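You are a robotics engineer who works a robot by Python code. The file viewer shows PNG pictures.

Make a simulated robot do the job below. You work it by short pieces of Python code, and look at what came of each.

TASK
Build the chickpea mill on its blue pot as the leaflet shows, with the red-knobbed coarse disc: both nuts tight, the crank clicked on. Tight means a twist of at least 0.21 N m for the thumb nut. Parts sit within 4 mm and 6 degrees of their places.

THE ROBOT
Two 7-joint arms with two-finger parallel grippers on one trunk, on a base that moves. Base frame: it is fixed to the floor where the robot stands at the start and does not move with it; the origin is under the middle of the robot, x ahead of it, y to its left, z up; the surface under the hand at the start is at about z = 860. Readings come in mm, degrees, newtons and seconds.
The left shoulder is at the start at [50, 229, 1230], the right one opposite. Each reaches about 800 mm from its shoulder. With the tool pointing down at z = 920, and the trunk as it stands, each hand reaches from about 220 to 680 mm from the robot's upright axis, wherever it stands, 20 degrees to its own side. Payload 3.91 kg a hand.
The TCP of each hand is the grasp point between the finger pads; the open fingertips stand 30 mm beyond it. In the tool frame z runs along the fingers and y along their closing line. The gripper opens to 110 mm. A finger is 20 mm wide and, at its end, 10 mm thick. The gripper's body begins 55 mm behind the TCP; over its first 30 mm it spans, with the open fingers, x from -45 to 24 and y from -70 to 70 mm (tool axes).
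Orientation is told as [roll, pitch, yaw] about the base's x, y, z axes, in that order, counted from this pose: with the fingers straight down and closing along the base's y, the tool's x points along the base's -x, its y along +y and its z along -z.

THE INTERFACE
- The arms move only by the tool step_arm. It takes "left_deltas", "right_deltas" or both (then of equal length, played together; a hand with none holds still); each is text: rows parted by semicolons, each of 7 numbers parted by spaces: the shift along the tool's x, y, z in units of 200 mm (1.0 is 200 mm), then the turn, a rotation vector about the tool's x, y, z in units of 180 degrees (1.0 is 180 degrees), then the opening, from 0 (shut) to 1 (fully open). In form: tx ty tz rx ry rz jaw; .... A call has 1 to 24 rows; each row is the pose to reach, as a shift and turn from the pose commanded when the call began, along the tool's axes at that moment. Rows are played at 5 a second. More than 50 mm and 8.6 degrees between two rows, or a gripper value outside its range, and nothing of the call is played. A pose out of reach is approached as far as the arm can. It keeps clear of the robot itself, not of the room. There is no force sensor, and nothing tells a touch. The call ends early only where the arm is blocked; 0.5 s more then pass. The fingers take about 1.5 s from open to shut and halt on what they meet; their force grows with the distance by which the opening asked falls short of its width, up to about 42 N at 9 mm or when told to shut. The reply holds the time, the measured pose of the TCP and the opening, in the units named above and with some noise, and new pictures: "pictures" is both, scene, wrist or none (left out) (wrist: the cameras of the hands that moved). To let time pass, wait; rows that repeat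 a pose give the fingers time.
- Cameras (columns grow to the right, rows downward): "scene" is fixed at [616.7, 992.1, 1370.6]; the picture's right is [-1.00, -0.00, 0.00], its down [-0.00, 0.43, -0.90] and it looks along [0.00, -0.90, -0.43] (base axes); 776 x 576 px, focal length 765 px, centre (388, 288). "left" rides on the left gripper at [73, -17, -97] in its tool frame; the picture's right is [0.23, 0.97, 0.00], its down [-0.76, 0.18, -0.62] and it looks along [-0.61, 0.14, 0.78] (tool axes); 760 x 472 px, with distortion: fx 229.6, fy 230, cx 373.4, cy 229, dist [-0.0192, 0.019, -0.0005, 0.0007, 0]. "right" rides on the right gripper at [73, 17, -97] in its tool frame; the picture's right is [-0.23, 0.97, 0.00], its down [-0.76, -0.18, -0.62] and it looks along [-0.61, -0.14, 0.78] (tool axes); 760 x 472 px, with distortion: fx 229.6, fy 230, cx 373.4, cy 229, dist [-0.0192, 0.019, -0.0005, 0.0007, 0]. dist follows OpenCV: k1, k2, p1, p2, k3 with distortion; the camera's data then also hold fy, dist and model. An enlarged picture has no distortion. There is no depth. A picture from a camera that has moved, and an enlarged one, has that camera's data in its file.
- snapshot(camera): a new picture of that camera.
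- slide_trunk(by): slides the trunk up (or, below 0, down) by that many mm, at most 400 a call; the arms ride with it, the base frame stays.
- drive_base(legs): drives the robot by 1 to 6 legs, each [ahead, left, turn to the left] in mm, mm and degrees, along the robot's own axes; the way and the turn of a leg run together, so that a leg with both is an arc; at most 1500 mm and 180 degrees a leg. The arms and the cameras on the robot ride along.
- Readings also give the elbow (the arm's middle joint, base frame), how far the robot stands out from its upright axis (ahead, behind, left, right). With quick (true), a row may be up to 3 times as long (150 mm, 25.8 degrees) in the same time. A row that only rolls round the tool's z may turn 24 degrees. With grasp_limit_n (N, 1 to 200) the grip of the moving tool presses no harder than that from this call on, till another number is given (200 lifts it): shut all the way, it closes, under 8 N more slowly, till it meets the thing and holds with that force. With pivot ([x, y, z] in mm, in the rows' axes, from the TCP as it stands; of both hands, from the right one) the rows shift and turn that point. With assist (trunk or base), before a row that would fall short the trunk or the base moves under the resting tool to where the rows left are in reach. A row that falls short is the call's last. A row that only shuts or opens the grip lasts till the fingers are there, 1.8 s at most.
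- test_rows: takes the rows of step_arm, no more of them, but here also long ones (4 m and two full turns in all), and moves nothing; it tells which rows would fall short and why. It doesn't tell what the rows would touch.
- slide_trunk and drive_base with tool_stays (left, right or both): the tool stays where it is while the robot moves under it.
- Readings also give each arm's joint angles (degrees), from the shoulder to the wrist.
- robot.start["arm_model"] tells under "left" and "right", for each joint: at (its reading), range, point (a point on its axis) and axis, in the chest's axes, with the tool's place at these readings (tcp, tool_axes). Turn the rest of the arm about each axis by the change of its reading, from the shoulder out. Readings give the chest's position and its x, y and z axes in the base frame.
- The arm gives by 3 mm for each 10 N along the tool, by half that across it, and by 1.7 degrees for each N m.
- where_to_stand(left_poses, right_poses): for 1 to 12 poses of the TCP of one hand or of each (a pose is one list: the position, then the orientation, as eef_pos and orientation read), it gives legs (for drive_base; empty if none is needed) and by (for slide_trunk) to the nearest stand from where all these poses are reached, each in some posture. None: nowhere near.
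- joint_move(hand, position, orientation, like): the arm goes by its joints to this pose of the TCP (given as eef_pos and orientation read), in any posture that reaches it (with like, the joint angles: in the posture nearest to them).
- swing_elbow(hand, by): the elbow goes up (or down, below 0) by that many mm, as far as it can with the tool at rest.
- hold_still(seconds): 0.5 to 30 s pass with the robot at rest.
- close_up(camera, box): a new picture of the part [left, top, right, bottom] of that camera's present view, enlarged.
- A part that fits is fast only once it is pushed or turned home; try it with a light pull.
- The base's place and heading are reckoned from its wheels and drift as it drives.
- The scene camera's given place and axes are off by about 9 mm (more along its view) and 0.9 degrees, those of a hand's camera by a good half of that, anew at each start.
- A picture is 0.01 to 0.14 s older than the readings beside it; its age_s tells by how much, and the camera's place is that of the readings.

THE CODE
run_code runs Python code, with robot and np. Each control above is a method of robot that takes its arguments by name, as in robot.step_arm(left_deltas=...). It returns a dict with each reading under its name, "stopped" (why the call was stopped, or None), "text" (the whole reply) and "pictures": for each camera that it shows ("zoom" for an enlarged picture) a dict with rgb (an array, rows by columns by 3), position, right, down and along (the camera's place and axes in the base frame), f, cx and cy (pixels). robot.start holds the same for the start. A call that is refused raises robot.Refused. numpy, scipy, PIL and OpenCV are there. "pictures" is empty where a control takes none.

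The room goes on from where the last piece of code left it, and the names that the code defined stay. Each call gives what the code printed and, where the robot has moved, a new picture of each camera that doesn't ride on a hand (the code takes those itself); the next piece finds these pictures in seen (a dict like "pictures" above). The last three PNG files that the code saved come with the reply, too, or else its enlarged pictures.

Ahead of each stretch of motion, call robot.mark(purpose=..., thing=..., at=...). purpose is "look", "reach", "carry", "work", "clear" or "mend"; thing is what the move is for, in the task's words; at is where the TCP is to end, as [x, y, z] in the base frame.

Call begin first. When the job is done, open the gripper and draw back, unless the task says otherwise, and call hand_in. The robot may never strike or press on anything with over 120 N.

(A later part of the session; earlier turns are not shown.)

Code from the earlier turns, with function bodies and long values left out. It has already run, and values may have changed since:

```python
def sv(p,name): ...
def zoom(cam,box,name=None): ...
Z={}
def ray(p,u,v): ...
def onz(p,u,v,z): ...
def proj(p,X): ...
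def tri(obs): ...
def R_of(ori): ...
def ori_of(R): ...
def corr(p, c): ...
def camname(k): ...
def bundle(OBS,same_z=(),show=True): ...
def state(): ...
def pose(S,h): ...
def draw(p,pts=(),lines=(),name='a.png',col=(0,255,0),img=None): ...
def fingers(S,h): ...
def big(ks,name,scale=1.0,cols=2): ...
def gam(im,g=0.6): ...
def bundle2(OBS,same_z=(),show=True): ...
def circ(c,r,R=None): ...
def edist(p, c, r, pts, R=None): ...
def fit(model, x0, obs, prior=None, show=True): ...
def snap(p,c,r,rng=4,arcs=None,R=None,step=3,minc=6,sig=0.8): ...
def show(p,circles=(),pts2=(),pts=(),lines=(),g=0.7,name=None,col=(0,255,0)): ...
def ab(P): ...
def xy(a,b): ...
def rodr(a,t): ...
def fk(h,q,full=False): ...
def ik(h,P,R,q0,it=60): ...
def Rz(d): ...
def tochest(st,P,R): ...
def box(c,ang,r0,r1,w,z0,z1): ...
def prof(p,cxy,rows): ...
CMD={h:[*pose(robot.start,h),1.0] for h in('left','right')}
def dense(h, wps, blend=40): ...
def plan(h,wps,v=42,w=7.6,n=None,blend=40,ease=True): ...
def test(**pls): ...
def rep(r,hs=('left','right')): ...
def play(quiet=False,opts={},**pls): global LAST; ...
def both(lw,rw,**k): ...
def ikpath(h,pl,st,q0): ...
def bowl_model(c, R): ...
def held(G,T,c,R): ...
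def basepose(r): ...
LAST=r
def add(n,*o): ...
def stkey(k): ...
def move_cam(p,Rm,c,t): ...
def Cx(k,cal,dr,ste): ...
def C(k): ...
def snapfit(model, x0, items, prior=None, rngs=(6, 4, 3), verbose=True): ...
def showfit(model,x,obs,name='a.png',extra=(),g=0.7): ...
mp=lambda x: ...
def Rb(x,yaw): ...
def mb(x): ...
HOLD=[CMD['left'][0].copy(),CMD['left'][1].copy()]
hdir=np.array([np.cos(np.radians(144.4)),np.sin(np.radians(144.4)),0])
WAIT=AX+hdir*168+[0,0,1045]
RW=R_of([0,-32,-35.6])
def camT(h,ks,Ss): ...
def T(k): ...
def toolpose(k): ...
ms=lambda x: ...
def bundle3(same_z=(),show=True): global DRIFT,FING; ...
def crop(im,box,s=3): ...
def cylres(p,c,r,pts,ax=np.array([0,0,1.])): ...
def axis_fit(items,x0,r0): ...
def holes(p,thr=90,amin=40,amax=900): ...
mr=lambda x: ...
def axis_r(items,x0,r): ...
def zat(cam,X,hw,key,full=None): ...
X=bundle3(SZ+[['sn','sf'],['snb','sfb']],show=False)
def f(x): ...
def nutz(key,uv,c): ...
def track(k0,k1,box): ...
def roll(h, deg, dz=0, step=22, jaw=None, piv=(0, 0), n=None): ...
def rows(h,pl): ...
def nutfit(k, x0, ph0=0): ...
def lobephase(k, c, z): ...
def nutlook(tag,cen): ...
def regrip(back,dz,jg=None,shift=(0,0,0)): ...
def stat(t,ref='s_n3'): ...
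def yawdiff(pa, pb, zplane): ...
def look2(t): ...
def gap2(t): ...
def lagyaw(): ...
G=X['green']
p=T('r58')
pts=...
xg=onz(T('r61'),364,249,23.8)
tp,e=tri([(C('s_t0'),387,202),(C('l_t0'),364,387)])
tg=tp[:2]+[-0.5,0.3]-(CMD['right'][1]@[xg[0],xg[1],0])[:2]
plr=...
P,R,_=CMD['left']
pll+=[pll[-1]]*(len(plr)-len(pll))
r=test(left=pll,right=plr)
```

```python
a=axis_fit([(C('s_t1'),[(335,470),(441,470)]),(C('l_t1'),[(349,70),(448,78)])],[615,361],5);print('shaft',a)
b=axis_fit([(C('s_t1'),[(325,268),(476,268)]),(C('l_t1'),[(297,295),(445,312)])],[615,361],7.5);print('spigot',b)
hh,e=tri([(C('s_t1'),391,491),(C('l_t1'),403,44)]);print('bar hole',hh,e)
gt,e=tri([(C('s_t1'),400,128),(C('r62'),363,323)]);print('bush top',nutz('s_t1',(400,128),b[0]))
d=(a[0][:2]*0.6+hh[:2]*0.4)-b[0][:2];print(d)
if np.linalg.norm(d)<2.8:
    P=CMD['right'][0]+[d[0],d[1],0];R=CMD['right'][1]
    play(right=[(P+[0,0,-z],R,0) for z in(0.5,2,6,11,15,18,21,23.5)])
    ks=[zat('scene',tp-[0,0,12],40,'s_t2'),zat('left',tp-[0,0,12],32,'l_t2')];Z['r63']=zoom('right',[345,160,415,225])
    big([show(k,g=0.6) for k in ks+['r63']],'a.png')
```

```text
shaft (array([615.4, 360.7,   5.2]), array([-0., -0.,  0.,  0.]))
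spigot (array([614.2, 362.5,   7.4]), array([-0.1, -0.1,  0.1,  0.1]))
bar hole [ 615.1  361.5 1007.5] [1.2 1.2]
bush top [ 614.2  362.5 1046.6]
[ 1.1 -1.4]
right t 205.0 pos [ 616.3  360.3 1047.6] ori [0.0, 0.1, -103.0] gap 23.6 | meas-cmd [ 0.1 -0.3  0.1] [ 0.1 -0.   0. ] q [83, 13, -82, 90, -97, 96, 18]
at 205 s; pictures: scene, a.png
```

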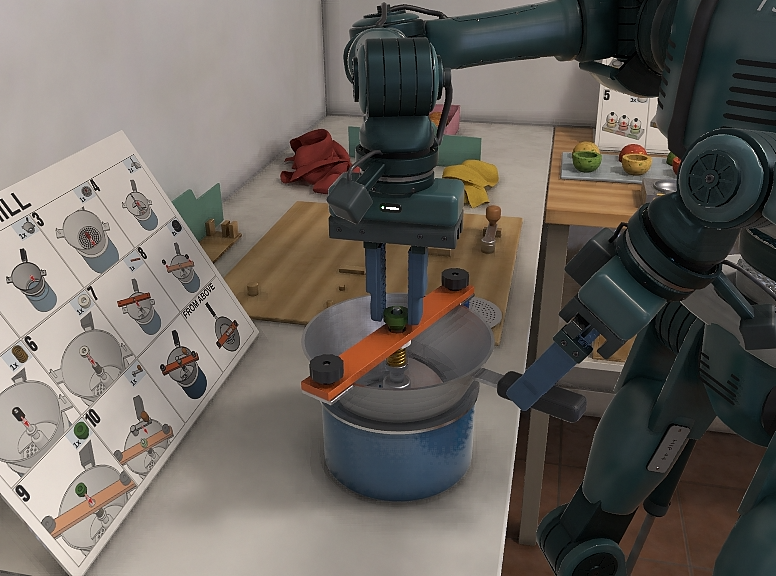

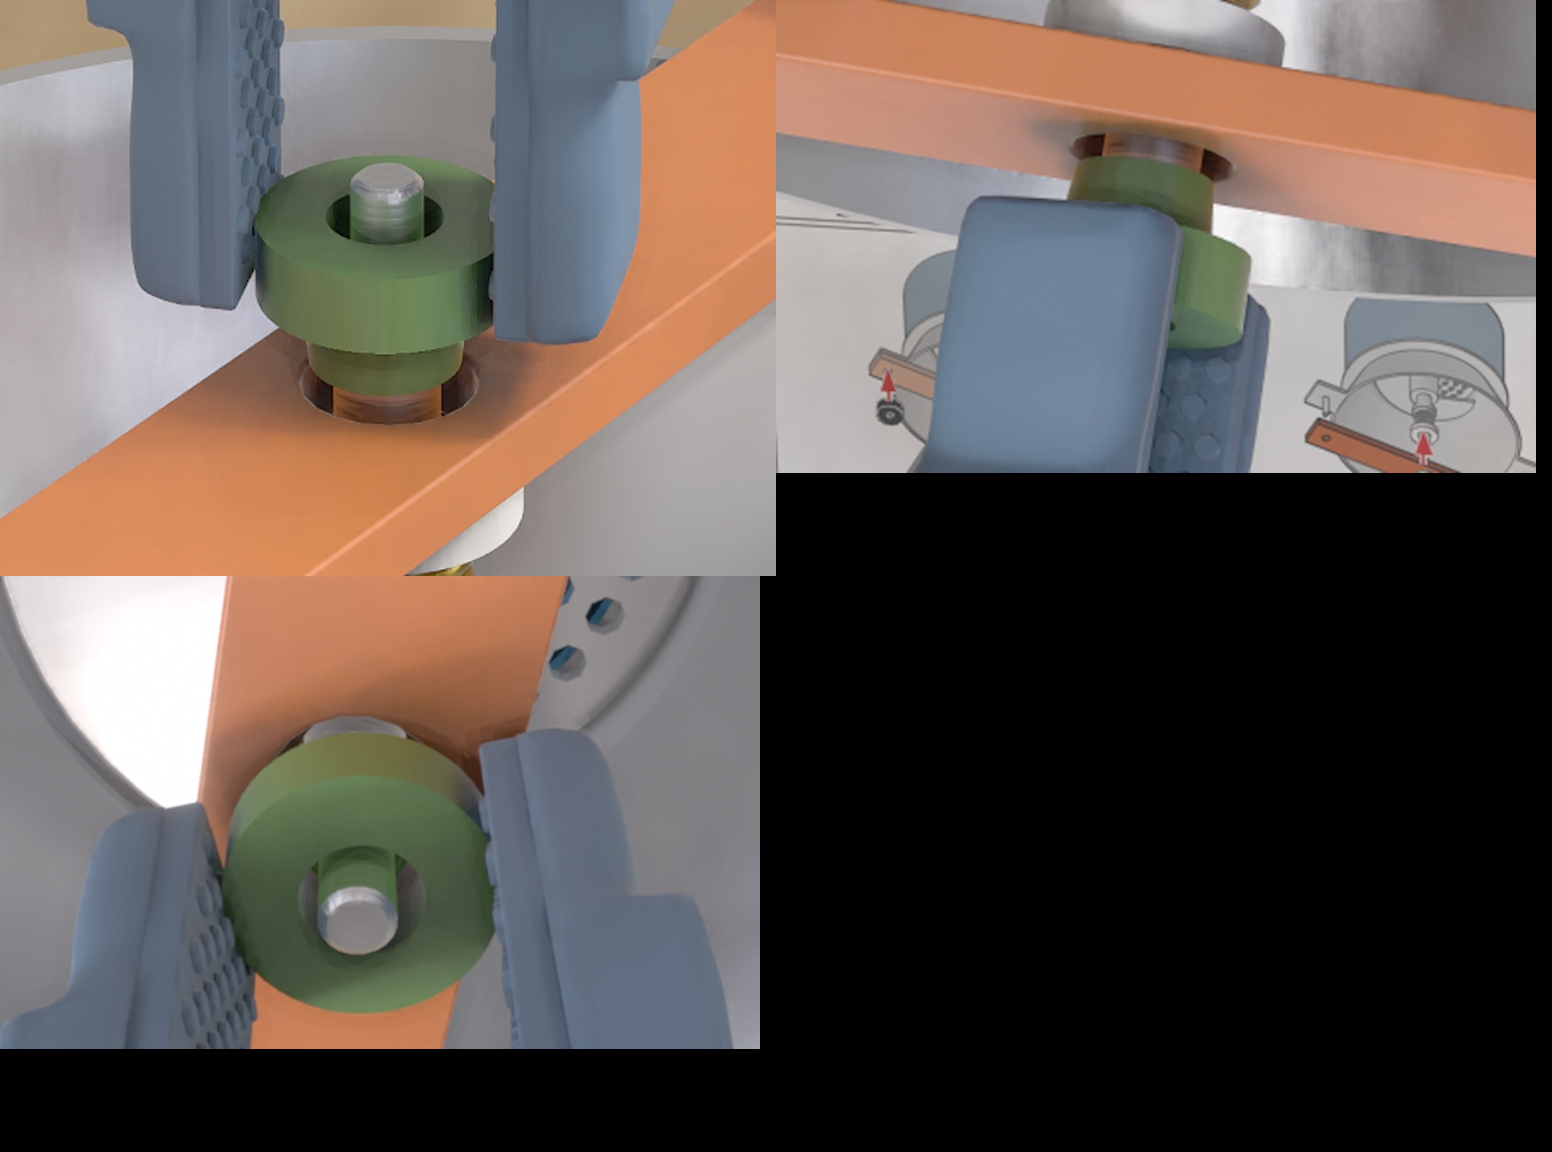

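```python
import inspect
print(CMD)
print(X)
a=zat('scene',np.array([615.4,361,1020.]),64,'s200')
b=zat('left',np.array([615.4,361,1020.]),50,'l200')
big([show('s200',[]),show('l200',[])],'a.png')
```

```text
{'left': [array([ 478.,  459., 1045.]), array([[-0.7,  0.6,  0.4],
       [ 0.5,  0.8, -0.3],
       [-0.5,  0. , -0.8]]), 0.9], 'right': [array([ 616.2,  360.6, 1047.5]), array([[ 0.2,  1. ,  0. ],
       [ 1. , -0.2,  0. ],
       [ 0. ,  0. , -1. ]]), 0]}
{'blueknob': array([525.2,  82. , 890.2]), 'bc_nl': array([485. , 151.1, 866.4]), 'bc_nr': array([ 390.4, -275. ,  866.4]), 'hub': array([ 467.3, -130.5,  887.3]), 'barh1': array([ 558.6, -290.5,  875.3]), 'barh2': array([ 659.9, -313.6,  875.3]), 'studfar': array([ 659.2, -266.3,  979.2]), 'A1': array([ 526.9, -117.5,  879.2]), 'A2': array([ 528.9, -107.9,  879.3]), 'A3': array([ 577.1, -119.3,  879.2]), 'A4': array([ 575.2, -128.8,  879. ]), 'B1': array([ 500.6, -233.9,  879.2]), 'B2': array([ 502.8, -224.6,  878.7]), 'redknob': array([649.2,  46.3, 890.3]), 'washer': array([773.9,   6.4, 873.6]), 'tip': array([818.1,  16.8, 980.5]), 'nutA': array([ 817.3, -111.5,  882.7]), 'nutB': array([ 794.6, -231.5,  882.8]), 'barh3': array([ 761.3, -337.2,  875.3]), 'green': array([ 439.6, -247.5,  882. ]), 'bc_fr': array([ 797.3, -365.6,  866.4]), 'peg2': array([705.6,  62.6, 878. ]), 'sn': array([ 675.1,  445.2, 1020.7]), 'sf': array([ 553.7,  276. , 1020.7]), 'tip2': array([ 615.3,  360.5, 1028.5]), 'snb': array([675.2, 445.1, 998.9]), 'sfb': array([553.7, 275.8, 999. ])}
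at 205 s; pictures: a.png
```

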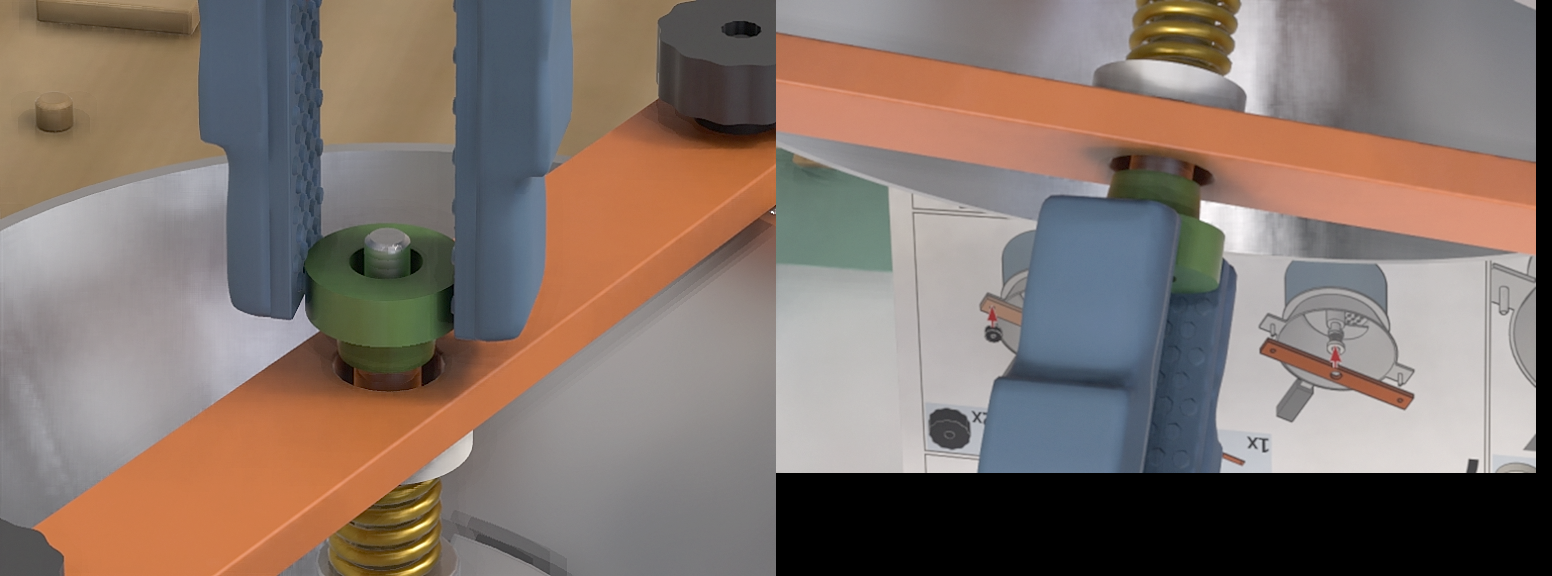

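```python
robot.mark(purpose="carry",thing="green bush",at=[616.0,360.8,1038.0])
R=CMD['right'][1]
pl=[(np.array([616.1,360.7,1045.]),R,0),(np.array([616.0,360.8,1042.]),R,0),(np.array([616.0,360.8,1039.7]),R,0),(np.array([616.0,360.8,1038.2]),R,0)]
r=play(right=pl)
a=zat('scene',np.array([615.4,361,1020.]),64,'s201')
b=zat('left',np.array([615.4,361,1020.]),50,'l201')
big([show('s201',[]),show('l201',[])],'a.png')
```

```text
right t 206.2 pos [ 616.3  361.2 1038.1] ori [-0.1, 0.2, -103.0] gap 23.6 | meas-cmd [ 0.3  0.4 -0.1] [0.2 0.1 0. ] q [83, 13, -83, 90, -97, 95, 18]
at 206 s; pictures: scene, a.png
```

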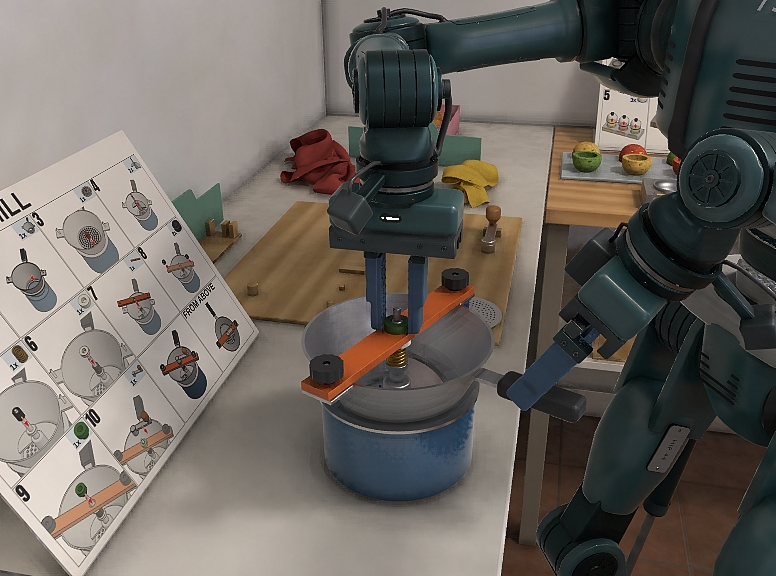

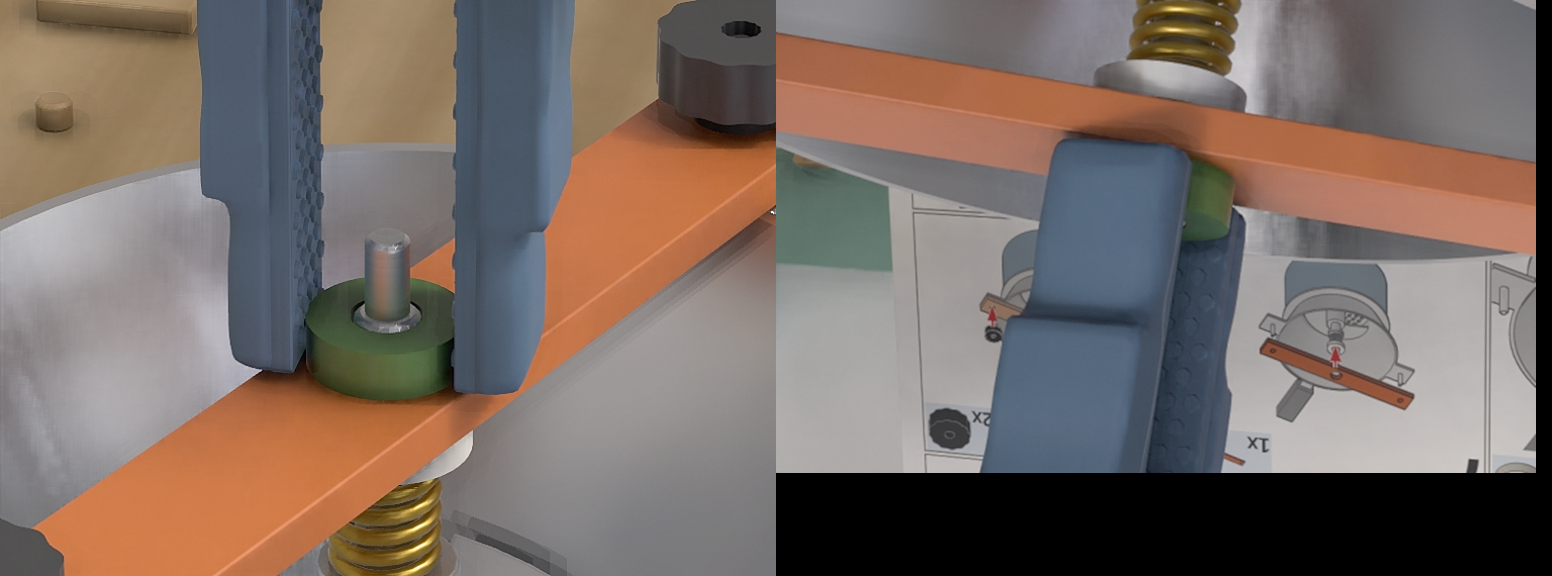

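```python
a=zat('scene',np.array([615.4,361,1014.]),30,'s202')
robot.mark(purpose="work",thing="green bush",at=[616.0,360.8,1036.5])
pl=[(np.array([616.0,360.8,1036.5]),R,0)]
r=play(right=pl)
a=zat('scene',np.array([615.4,361,1014.]),30,'s203')
big([show('s202',[]),show('s203',[])],'a.png')
print(track('s202','s203',[260,250,520,450]))
```

```text
right t 206.5 pos [ 616.3  361.3 1037.8] ori [0.0, 0.2, -103.0] gap 23.6 | meas-cmd [0.3 0.5 1.3] [ 0.2 -0.   0. ] q [83, 13, -83, 90, -97, 95, 18]
(array([0, 0]), 0.9835808873176575)
at 207 s; pictures: scene, a.png
```

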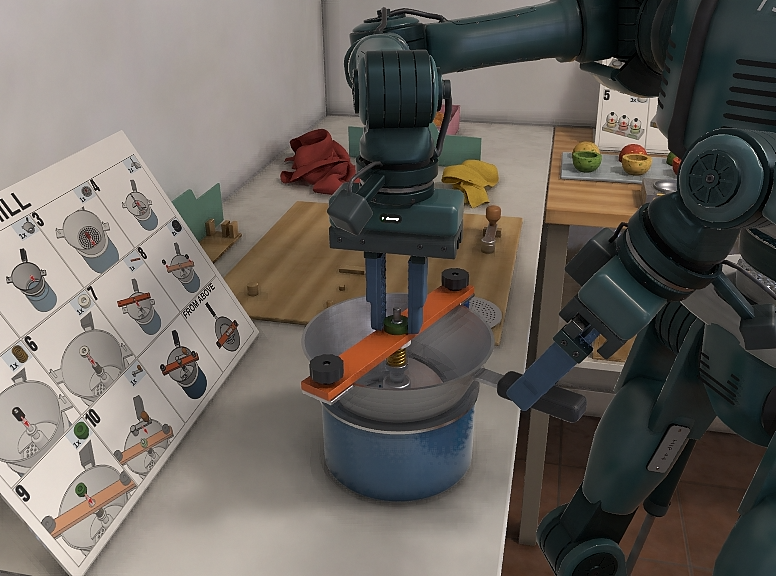

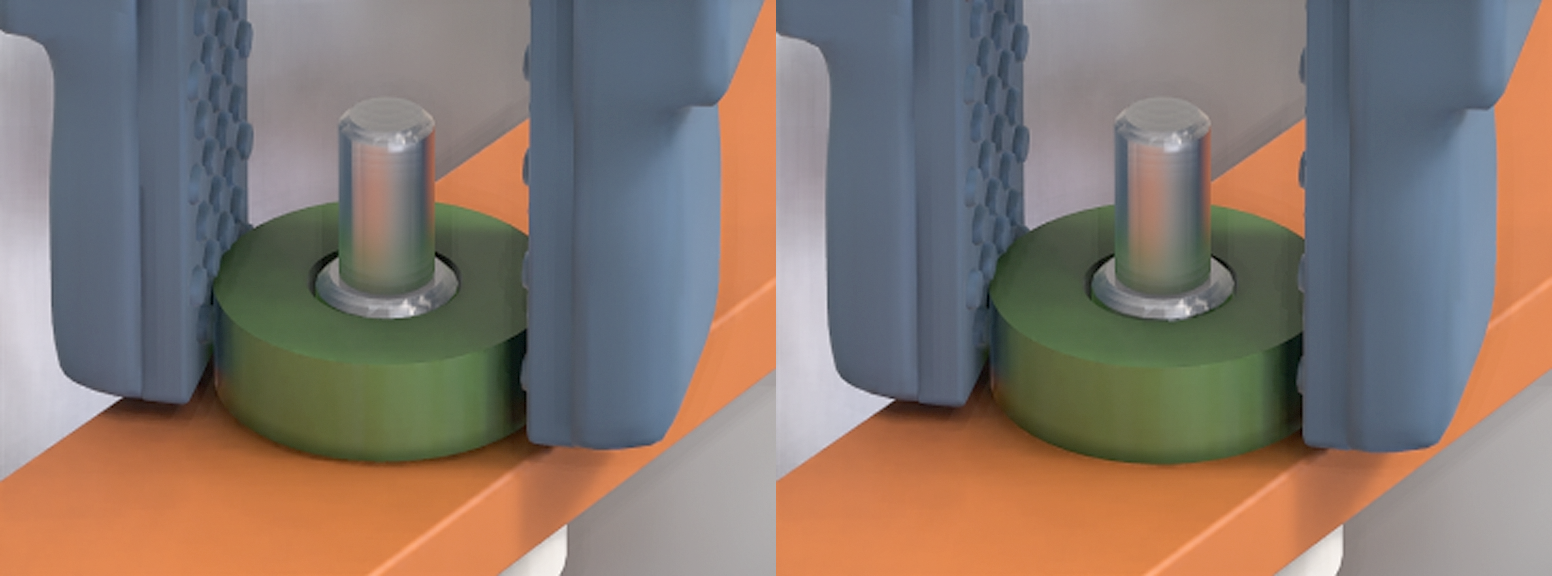

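```python
a=zat('scene',np.array([460,-160,895.]),32,'s204')
Z['s205']=zoom('scene',[105,385,195,495])
Z['s206']=zoom('scene',[145,295,265,405])
b=zoom('left',[0,0,760,472]) if False else None
Z['l204']=snap('left') if False else None
big([show('s204',[]),show('s205',[]),show('s206',[])],'a.png')
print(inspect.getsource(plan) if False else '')
```

```text
at 207 s; pictures: a.png
```

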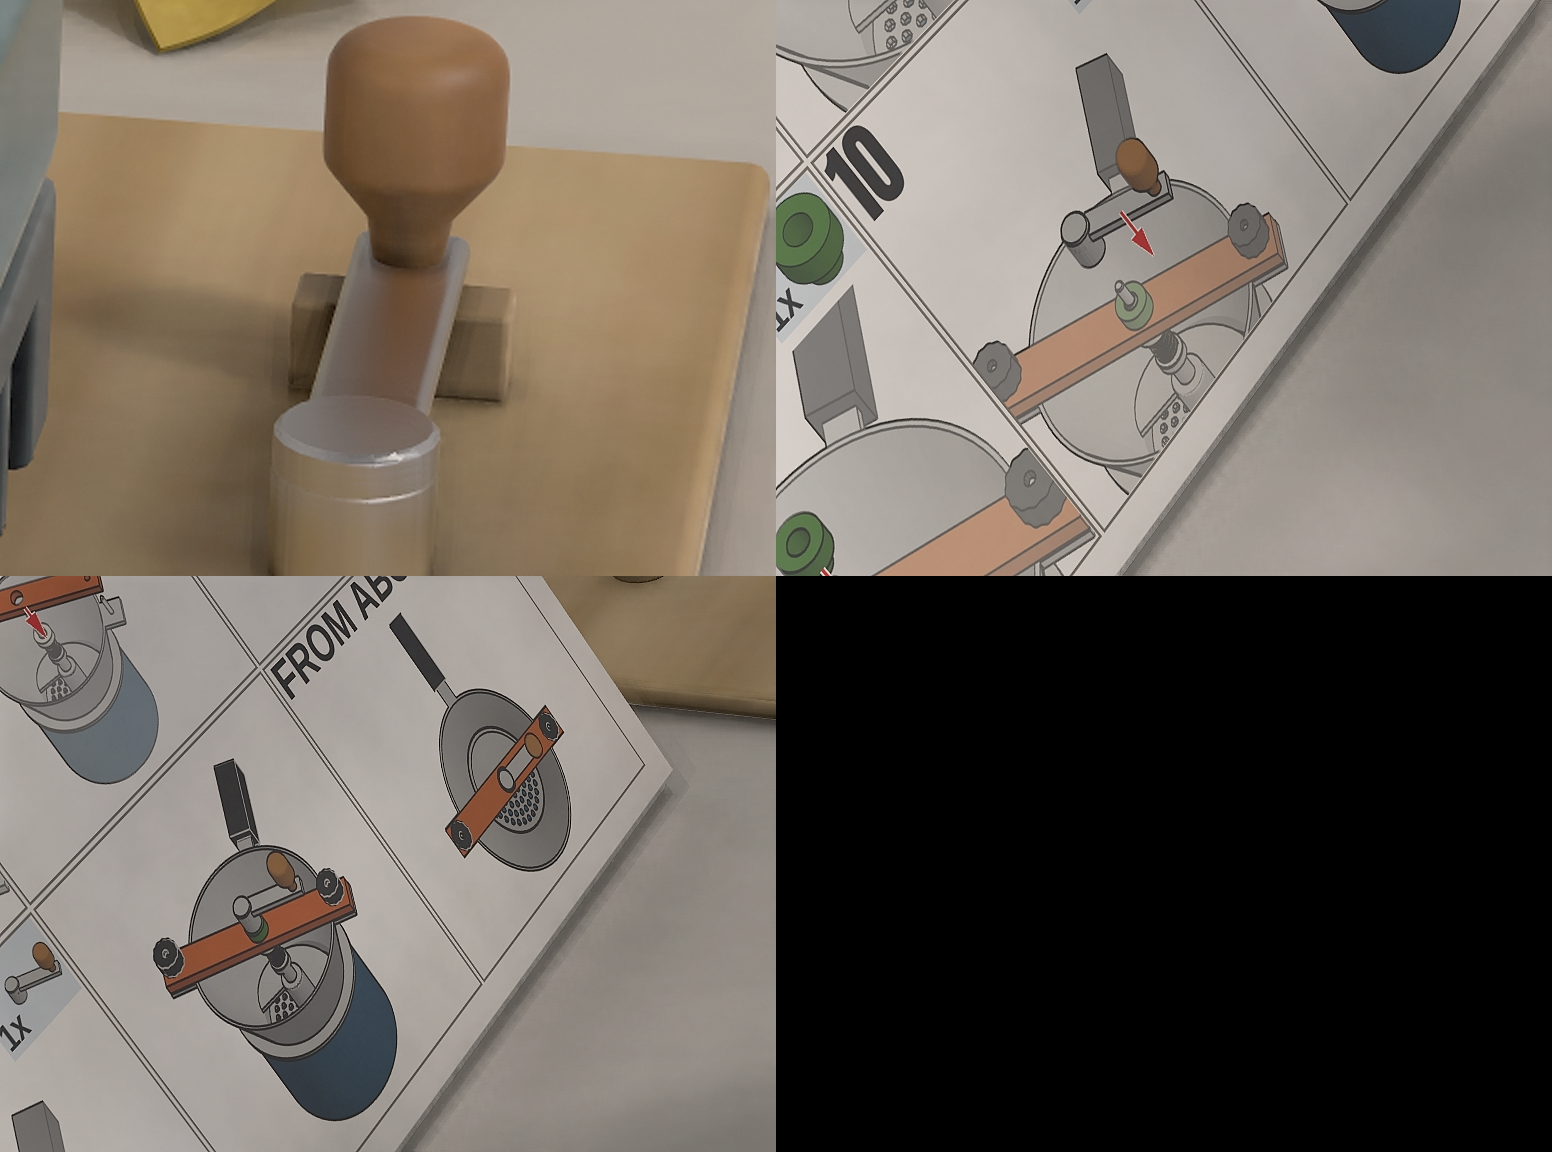

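```python
P0=CMD['right'][0].copy(); R0=CMD['right'][1].copy()
pre=np.array([467.3,-130.5,930.])
rel=[(np.array([616.0,360.8,1038.0]),R0,0.33),(np.array([616.0,360.8,1038.0]),R0,0.33)]
sv=[CMD['right'][0].copy(),CMD['right'][1].copy(),CMD['right'][2]]
CMD['right']=[rel[-1][0].copy(),R0,0.33]
pl2=plan('right',[((616,360.8,1088),[0,0,-103],0.34,20),((570,130,1075),[0,0,-102.8],0.42,80),((480,-105,975),[0,0,-102.4],0.42,40),(pre,[0,0,-102.4],0.42)])
CMD['right']=sv
pl=rel+pl2
print(len(pl))
for p in pl: print(np.round(p[0],1),round(p[2],2))
r=test(right=pl)
```

```text
18
[ 616.   360.8 1038. ] 0.33
[ 616.   360.8 1038. ] 0.33
[ 616.   360.8 1060.2] 0.33
[ 612.   340.6 1086.9] 0.35
[ 604.1  301.1 1084.6] 0.36
[ 596.2  261.6 1082.4] 0.37
[ 588.4  222.1 1080.2] 0.39
[ 580.1  182.7 1077.3] 0.4
[ 570.5  144.  1071.2] 0.42
[ 559.4  106.3 1061.9] 0.42
[ 547.    70.  1049.4] 0.42
[ 533.6   35.  1034.6] 0.42
[ 520.2   -0.1 1019.6] 0.42
[ 506.8  -35.1 1004.7] 0.42
[493.4 -70.1 989.8] 0.42
[ 480.5 -102.2  969.3] 0.42
[ 471.2 -122.7  943.6] 0.42
[ 467.3 -130.5  930. ] 0.42
right hand would fall short: row 12, 13, 14, 15, 16, 17, 18 (row 12: joint 4 at its end (1 is at the shoulder); short by 19.0 mm and 0.0 degrees; another posture of the arm reaches the last pose; with assist the robot looks for a place from which the rows are in reach)
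at 207 s; pictures: scene
```

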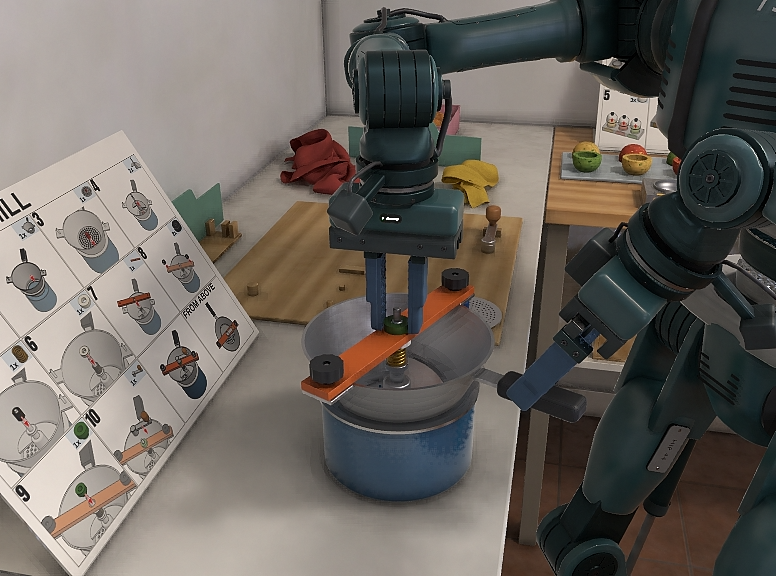

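```python
def mk(wps,start=None,**kw):
    sv=[CMD['right'][0].copy(),CMD['right'][1].copy(),CMD['right'][2]]
    if start is not None: CMD['right']=[np.array(start[0],float),start[1],start[2]]
    try: return plan('right',wps,**kw)
    finally: CMD['right']=sv
print(LAST['text'][:1500])
for wps in ([((616,360.8,1088),[0,0,-103],0.34,20),((595,130,1065),[0,0,-102.8],0.42,80),((540,-80,975),[0,0,-102.4],0.42,50),((475,-127,935),[0,0,-102.4],0.42,10),((467.3,-130.5,903),[0,0,-102.4],0.42)],
            [((616,360.8,1088),[0,0,-103],0.34,20),((600,130,1060),[0,0,-102.8],0.42,80),((560,-80,965),[0,0,-102.4],0.42,50),((480,-127,930),[0,0,-102.4],0.42,10),((467.3,-130.5,903),[0,0,-102.4],0.42)]):
    pl=rel+mk(wps,start=rel[-1])
    print(len(pl)); r=test(right=pl)
    print([np.round(p[0]).tolist() for p in pl])
```

```text
clock: 206.5
left_eef_pos: [477.8, 457.3, 1043.0]
left_orientation: [-0.1, -32.1, -35.8]
left_finger_gap: 99.1
left_joint angles: [91.5, 66.7, -100.7, 140.1, -108.9, 53.4, -156.9]
left_elbow: [208.4, 749.3, 1241.9]
right_eef_pos: [616.3, 361.3, 1037.8]
right_orientation: [0.0, 0.2, -103.0]
right_finger_gap: 23.6
right_joint angles: [82.6, 13.1, -82.9, 89.5, -97.4, 95.2, 18.0]
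right_elbow: [622.8, 59.7, 1202.7]
right joints allow a turn about the tool's z of: [160.0, -190.0]
trunk travel left (down, up): [-460.0, 43.0]
robot x, y, heading: [197.4, 208.4, 19.3]
stands out: [527.0, 295.0, 565.0, 338.0]
chest position: [195.4, 207.5, 1238.3]
chest axes: [[0.9431, 0.3325, 0.0001], [-0.3325, 0.9431, 0.0], [-0.0001, 0.0, 1.0]]
19
every row is in reach
[[616.0, 361.0, 1038.0], [616.0, 361.0, 1038.0], [616.0, 361.0, 1060.0], [614.0, 341.0, 1086.0], [611.0, 302.0, 1082.0], [607.0, 263.0, 1078.0], [603.0, 223.0, 1074.0], [600.0, 184.0, 1070.0], [594.0, 145.0, 1063.0], [588.0, 108.0, 1052.0], [579.0, 71.0, 1040.0], [570.0, 36.0, 1025.0], [561.0, 0.0, 1009.0], [552.0, -35.0, 994.0], [538.0, -69.0, 978.0], [516.0, -97.0, 961.0], [488.0, -118.0, 943.0], [471.0, -129.0, 918.0], [467.0, -130.0, 903.0]]
19
every row is in reach
[[616.0, 361.0, 1038.0], [616.0, 361.0, 1038.0], [616.0, 361.0, 1060.0], [615.0, 341.0, 1086.0], [612.0, 301.0, 1081.0], [609.0, 262.0, 1076.0], [606.0, 222.0, 1071.0], [603.0, 183.0, 1066.0], [599.0, 144.0, 1057.0], [594.0, 106.0, 1046.0], [588.0, 69.0, 1032.0], [582.0, 33.0, 1016.0], [575.0, -3.0, 1000.0], [568.0, -38.0, 984.0], [554.0, -72.0, 967.0], [529.0, -98.0, 952.0], [497.0, -117.0, 937.0], [474.0, -129.0, 917.0], [467.0, -130.0, 903.0]]
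at 207 s; pictures: scene
```

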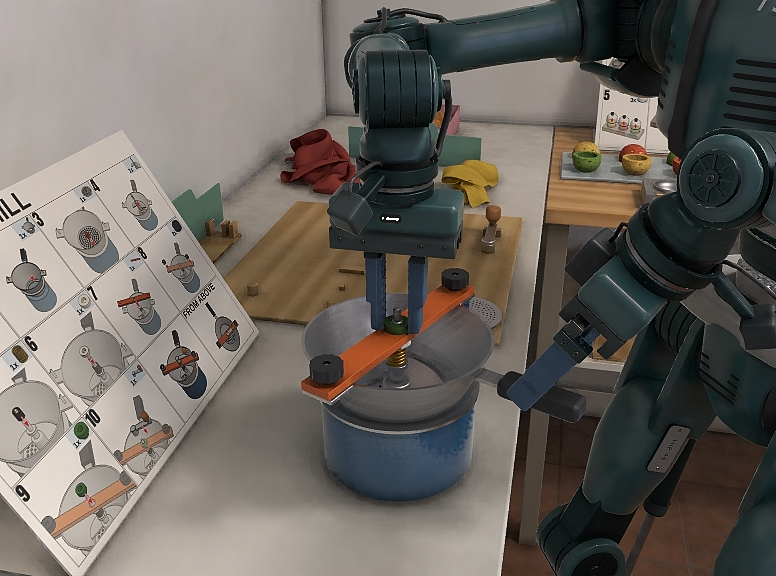

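```python
base=[((616,360.8,1088),[0,0,-103],0.34,20),((595,130,1065),[0,0,-102.8],0.42,80),((540,-80,975),[0,0,-102.4],0.42,50),((467.3,-130.5,932),[0,0,-102.4],0.42)]
pl=rel+mk(base,start=rel[-1])
print([np.round(p[0]).tolist() for p in pl])
Rk=R_of([0,0,-102.4])
for z in (932,945,960,975):
    r=test(right=pl+[(np.array([467.3,-130.5,z]),Rk,0.42)])
```

```text
[[616.0, 361.0, 1038.0], [616.0, 361.0, 1038.0], [616.0, 361.0, 1060.0], [614.0, 339.0, 1086.0], [610.0, 299.0, 1082.0], [607.0, 259.0, 1078.0], [603.0, 218.0, 1074.0], [599.0, 178.0, 1069.0], [593.0, 139.0, 1061.0], [586.0, 100.0, 1050.0], [577.0, 63.0, 1036.0], [568.0, 26.0, 1021.0], [558.0, -10.0, 1005.0], [548.0, -46.0, 989.0], [531.0, -79.0, 972.0], [505.0, -104.0, 954.0], [479.0, -122.0, 939.0], [467.0, -130.0, 932.0]]
every row is in reach
every row is in reach
right hand would fall short: row 19 (row 19: joint 4 at its end (1 is at the shoulder); short by 9.0 mm and 0.0 degrees; the last pose is in reach with the trunk moved by -200.0 mm; with assist the robot looks for a place from which the rows are in reach)
right hand would fall short: row 19 (row 19: joint 4 at its end (1 is at the shoulder); short by 22.0 mm and 0.0 degrees; the last pose is in reach with the trunk moved by -200.0 mm; with assist the robot looks for a place from which the rows are in reach)
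at 207 s; pictures: scene
```

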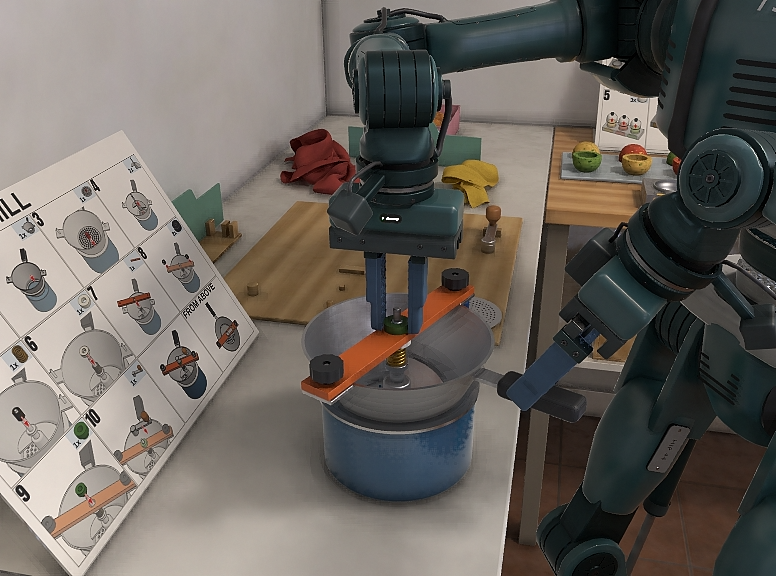

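```python
robot.mark(purpose="clear",thing="green bush",at=[616,360.8,1066])
r=play(right=rel+[(np.array([616,360.8,1048.]),R0,0.33),(np.array([616,360.8,1066.]),R0,0.33)])
robot.mark(purpose="reach",thing="crank",at=[467.3,-130.5,932])
pl=plan('right',[((612,320,1082),[0,0,-103],0.34,25),((595,130,1062),[0,0,-102.8],0.42,80),((540,-80,975),[0,0,-102.4],0.42,50),((467.3,-130.5,932),[0,0,-102.4],0.42)])
t=test(right=pl)
if 'every row' in t['text']:
    r=play(right=pl)
    a=zat('scene',np.array([465,-140,895.]),45,'s210')
    b=zat('right',np.array([465,-140,885.]),50,'r210')
    c=zat('scene',np.array([615.4,361,1014.]),40,'s211')
    big([show('s210',[]),show('r210',[]),show('s211',[])],'a.png')
```

```text
right t 207.7 pos [ 615.4  360.7 1066.5] ori [0.0, 0.2, -103.0] gap 36.9 | meas-cmd [-0.6 -0.1  0.5] [ 0.2 -0.   0. ] q [85, 13, -81, 90, -95, 98, 18]
every row is in reach
right t 211.1 pos [ 467.3 -132.4  930.7] ori [0.0, 0.1, -102.3] gap 45.6 | meas-cmd [ 0.  -1.9 -1.3] [ 0.1 -0.   0.1] q [58, 120, -103, 142, -115, 53, -30]
at 211 s; pictures: scene, a.png
```

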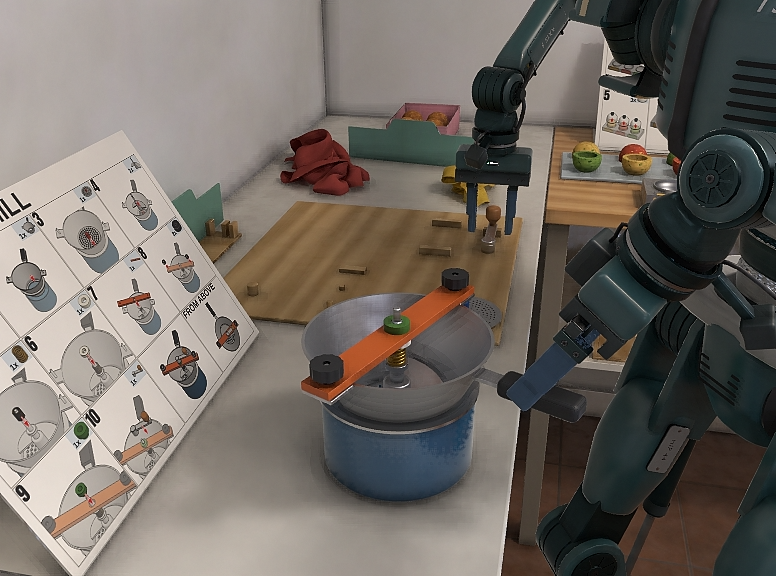

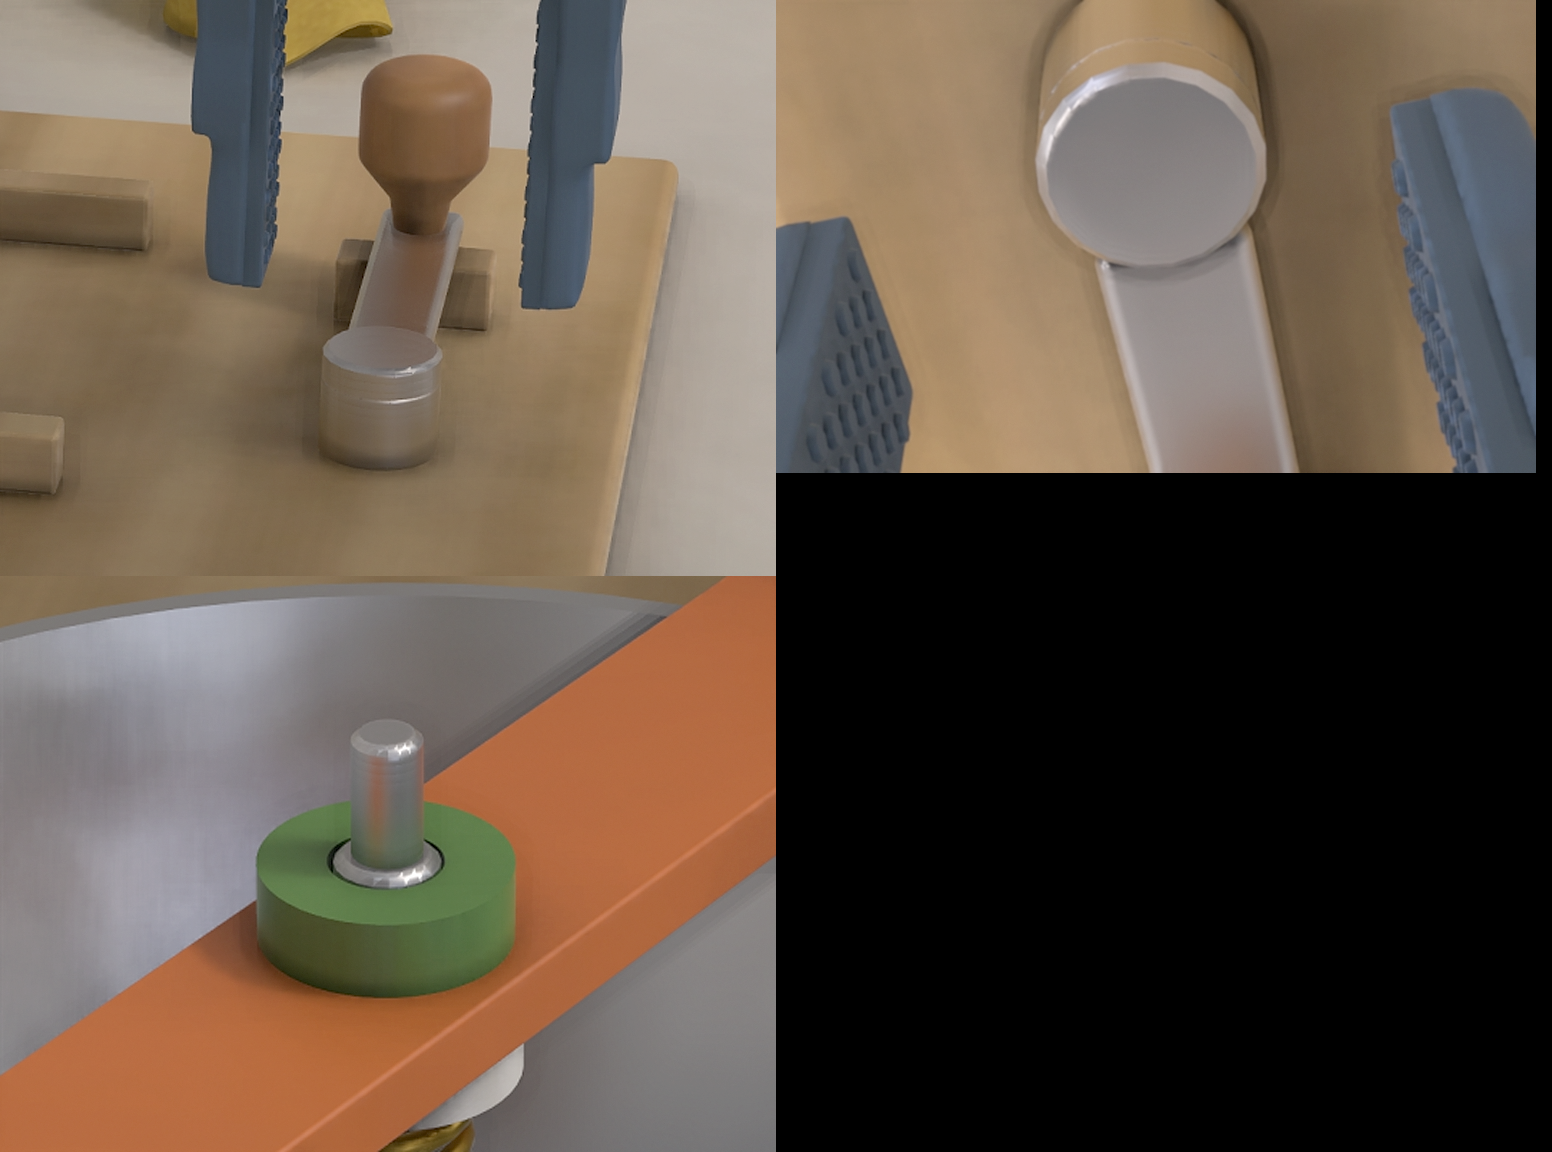

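```python
print(tri([(C('r210'),375.3,170),(C('s210'),382,349)]))
pr=C('r210'); pt=T('r210')
for z in (885,887.3,889):
    print(z,onz(pr,375.3,170,z), np.linalg.norm(onz(pr,261,163,z-1)-onz(pr,490,157,z-1)), onz(C('s210'),382,349,z))
print(toolpose('r210'))
b=zat('right',np.array([460,-160,890.]),90,'r211')
big([show('r211',[((467.3,-130.5,887.3),11)] if False else []),show('r210',[])],'a.png')
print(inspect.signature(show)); print(show.__doc__)
```

```text
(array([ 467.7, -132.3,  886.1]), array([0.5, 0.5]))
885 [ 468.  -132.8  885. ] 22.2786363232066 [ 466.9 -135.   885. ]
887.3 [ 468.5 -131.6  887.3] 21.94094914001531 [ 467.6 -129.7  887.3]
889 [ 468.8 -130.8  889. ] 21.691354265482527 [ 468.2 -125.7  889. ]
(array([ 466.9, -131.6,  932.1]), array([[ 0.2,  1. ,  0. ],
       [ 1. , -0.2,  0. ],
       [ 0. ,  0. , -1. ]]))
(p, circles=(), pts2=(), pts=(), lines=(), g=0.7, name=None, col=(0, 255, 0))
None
at 211 s; pictures: a.png
```

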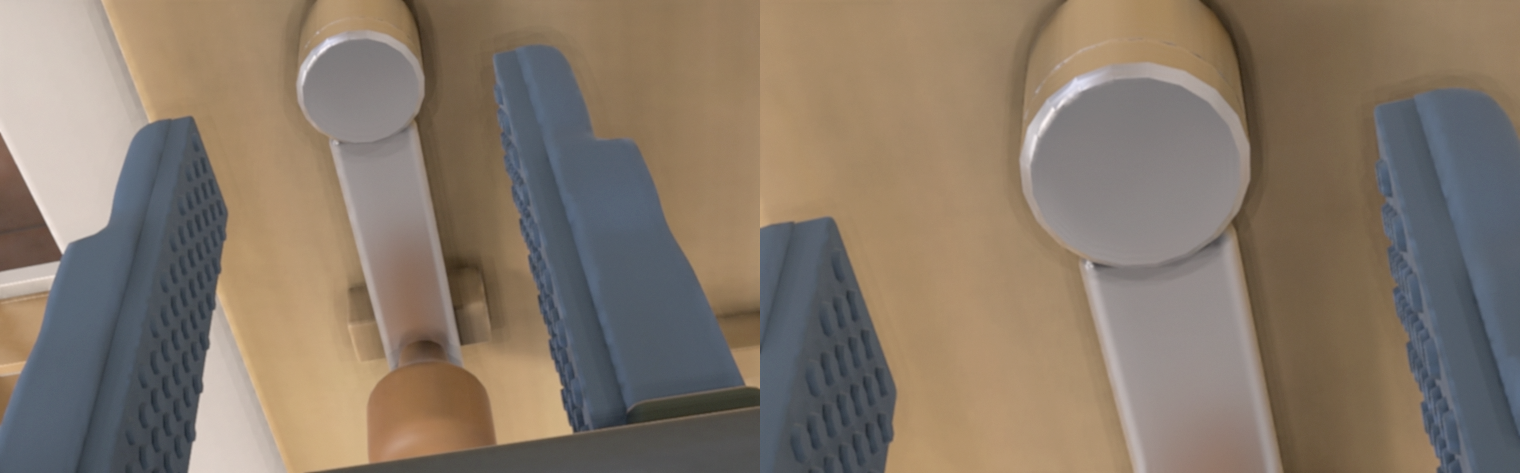

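```python
p=C('r211')
for z in (883,885):
    a0,a1,b0,b1=onz(p,331,143,z),onz(p,388,358,z),onz(p,416.5,124,z),onz(p,463,358,z)
    d1=a1-a0; d2=b1-b0
    print(z,np.degrees(np.arctan2(d1[1],d1[0])),np.degrees(np.arctan2(d2[1],d2[0])),a0,b0,a1,b1)
ps=C('s210')
H=np.array([468.3,-131.5,886.5])
for z in (866.4,867.4,868.4,886.5,887.5):
    print(z,proj(ps,H*[1,1,0]+[0,11,z]),proj(ps,H*[1,1,0]+[0,0,z]))
print(fingers(LAST,'right'))
```

```text
883 -102.56328629729542 -102.5280384011006 [ 458.1 -141.5  883. ] [ 473.9 -144.5  883. ] [ 445.9 -196.6  883. ] [ 460.8 -203.6  883. ]
885 -102.56328629729545 -102.52803840110057 [ 458.7 -140.4  885. ] [ 474.2 -143.3  885. ] [ 446.6 -194.8  885. ] [ 461.3 -201.7  885. ]
866.4 [[378.  473.1]] [[371.3 448.8]]
867.4 [[378.3 468.1]] [[371.6 443.9]]
868.4 [[378.6 463.1]] [[371.9 438.9]]
886.5 [[383.8 372.7]] [[377.  349.1]]
887.5 [[384.1 367.7]] [[377.3 344.1]]
[array([[ 442.9, -137.3,  930.7],
       [ 442.9, -137.3,  900.7],
       [ 447.2, -117.7,  900.7],
       [ 447.2, -117.8,  930.7],
       [ 447.2, -117.7,  900.7],
       [ 437.4, -115.6,  900.7],
       [ 433.1, -135.1,  900.7],
       [ 442.9, -137.3,  900.7]]), array([[ 487.4, -147. ,  930.7],
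       [ 487.5, -147. ,  900.7],
       [ 491.7, -127.4,  900.7],
       [ 491.7, -127.5,  930.7],
       [ 491.7, -127.4,  900.7],
       [ 501.5, -129.6,  900.7],
       [ 497.2, -149.1,  900.7],
       [ 487.5, -147. ,  900.7]])]
at 211 s; pictures: none, as the robot has not moved
```

```python
robot.mark(purpose="reach",thing="crank",at=[468.6,-130.8,903.5])
Rk=R_of([0,0,-102.6])
G=np.array([468.7,-130.8,903.5])
pl=[(G+[-0.3,0,16],Rk,0.37),(G+[0,0,5],Rk,0.32),(G,Rk,0.3)]
r=play(right=pl)
a=zat('scene',np.array([467,-132,885.]),40,'s212')
b=zat('right',np.array([467,-135,882.]),50,'r212')
big([show('s212',[]),show('r212',[])],'a.png')
```

```text
right t 212.4 pos [ 469.5 -131.8  903.5] ori [-0.1, 0.1, -102.5] gap 32.7 | meas-cmd [ 0.8 -1.   0. ] [0.1 0.1 0.1] q [57, 115, -108, 139, -121, 50, -25]
at 212 s; pictures: scene, a.png
```

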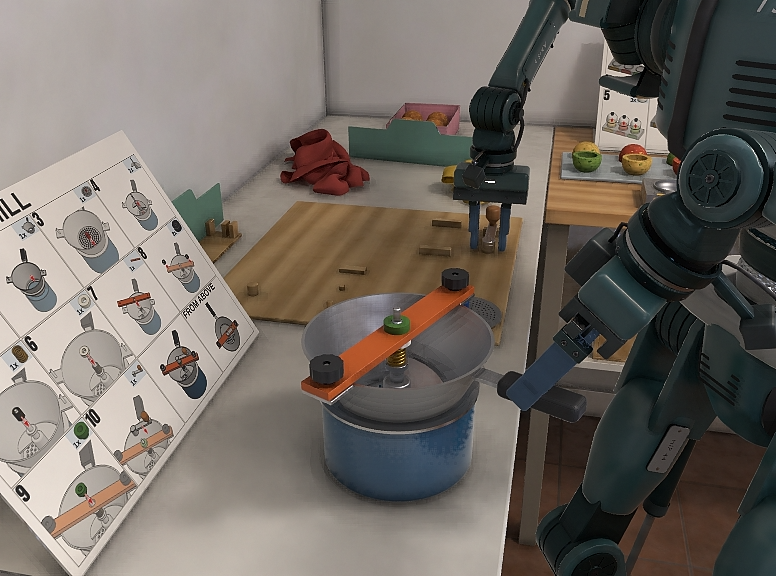

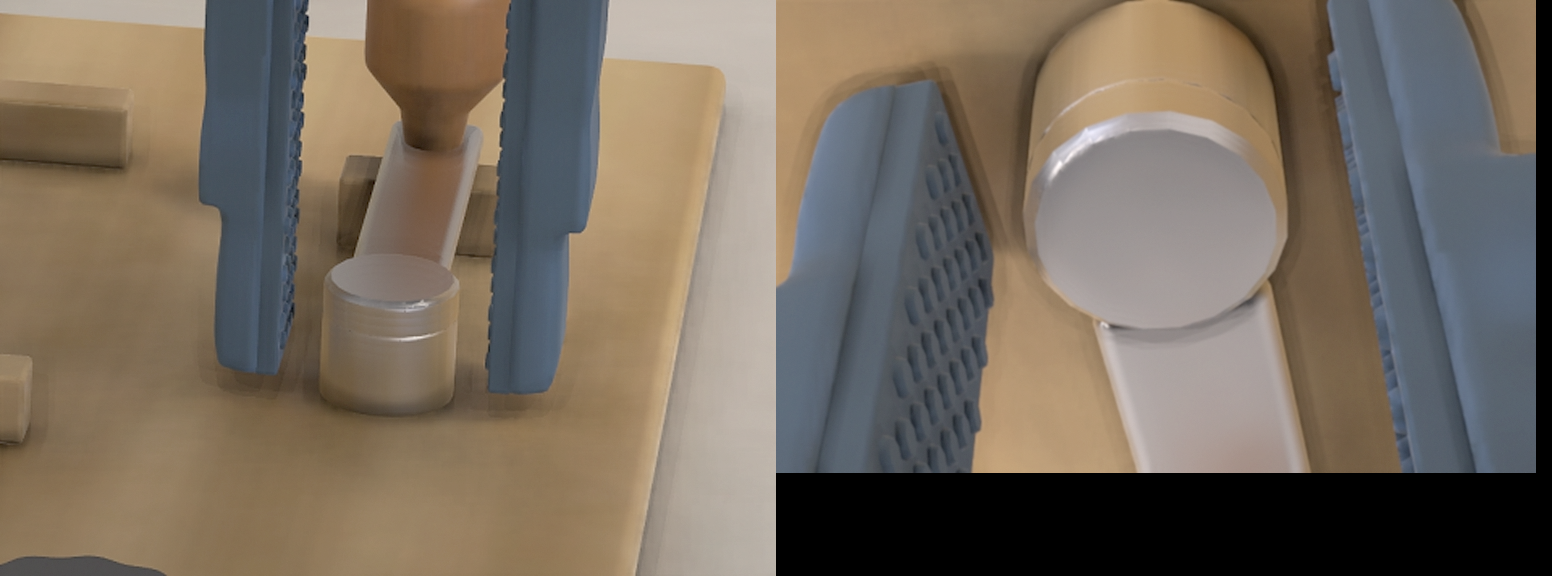

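```python
pt=T('r212')
for z in (15.5,16.5,17.5): print(z,onz(pt,379,228,z), np.linalg.norm(onz(pt,248,225,z+1)-onz(pt,511,218,z+1)))
r=play(right=[(G,Rk,0),(G,Rk,0)])
b=zat('right',np.array([467,-135,882.]),50,'r213')
robot.mark(purpose="carry",thing="crank",at=[468.7,-130.8,935])
r=play(right=[(G+[0,0,z],Rk,0) for z in (3,11,23,32)])
a=zat('scene',np.array([467,-132,905.]),50,'s214')
b=zat('right',np.array([467,-135,914.]),50,'r214')
big([show('r213',[]),show('r214',[]),show('s214',[])],'a.png')
```

```text
15.5 [-0.1 -0.1 15.5] 21.84800297290681
16.5 [-0.8 -0.2 16.5] 22.029857963592843
17.5 [-1.5 -0.3 17.5] 22.211712954278884
right t 213.2 pos [ 469.3 -131.8  903.5] ori [-0.1, 0.1, -102.5] gap 20.8 | meas-cmd [ 0.6 -1.   0. ] [0.1 0.1 0.1] q [57, 115, -108, 139, -121, 50, -25]
right t 214.4 pos [ 468.5 -130.9  936.1] ori [-0.1, 0.1, -102.6] gap 20.8 | meas-cmd [-0.2 -0.1  0.6] [0.1 0.1 0. ] q [58, 120, -102, 142, -114, 54, -30]
at 214 s; pictures: scene, a.png
```

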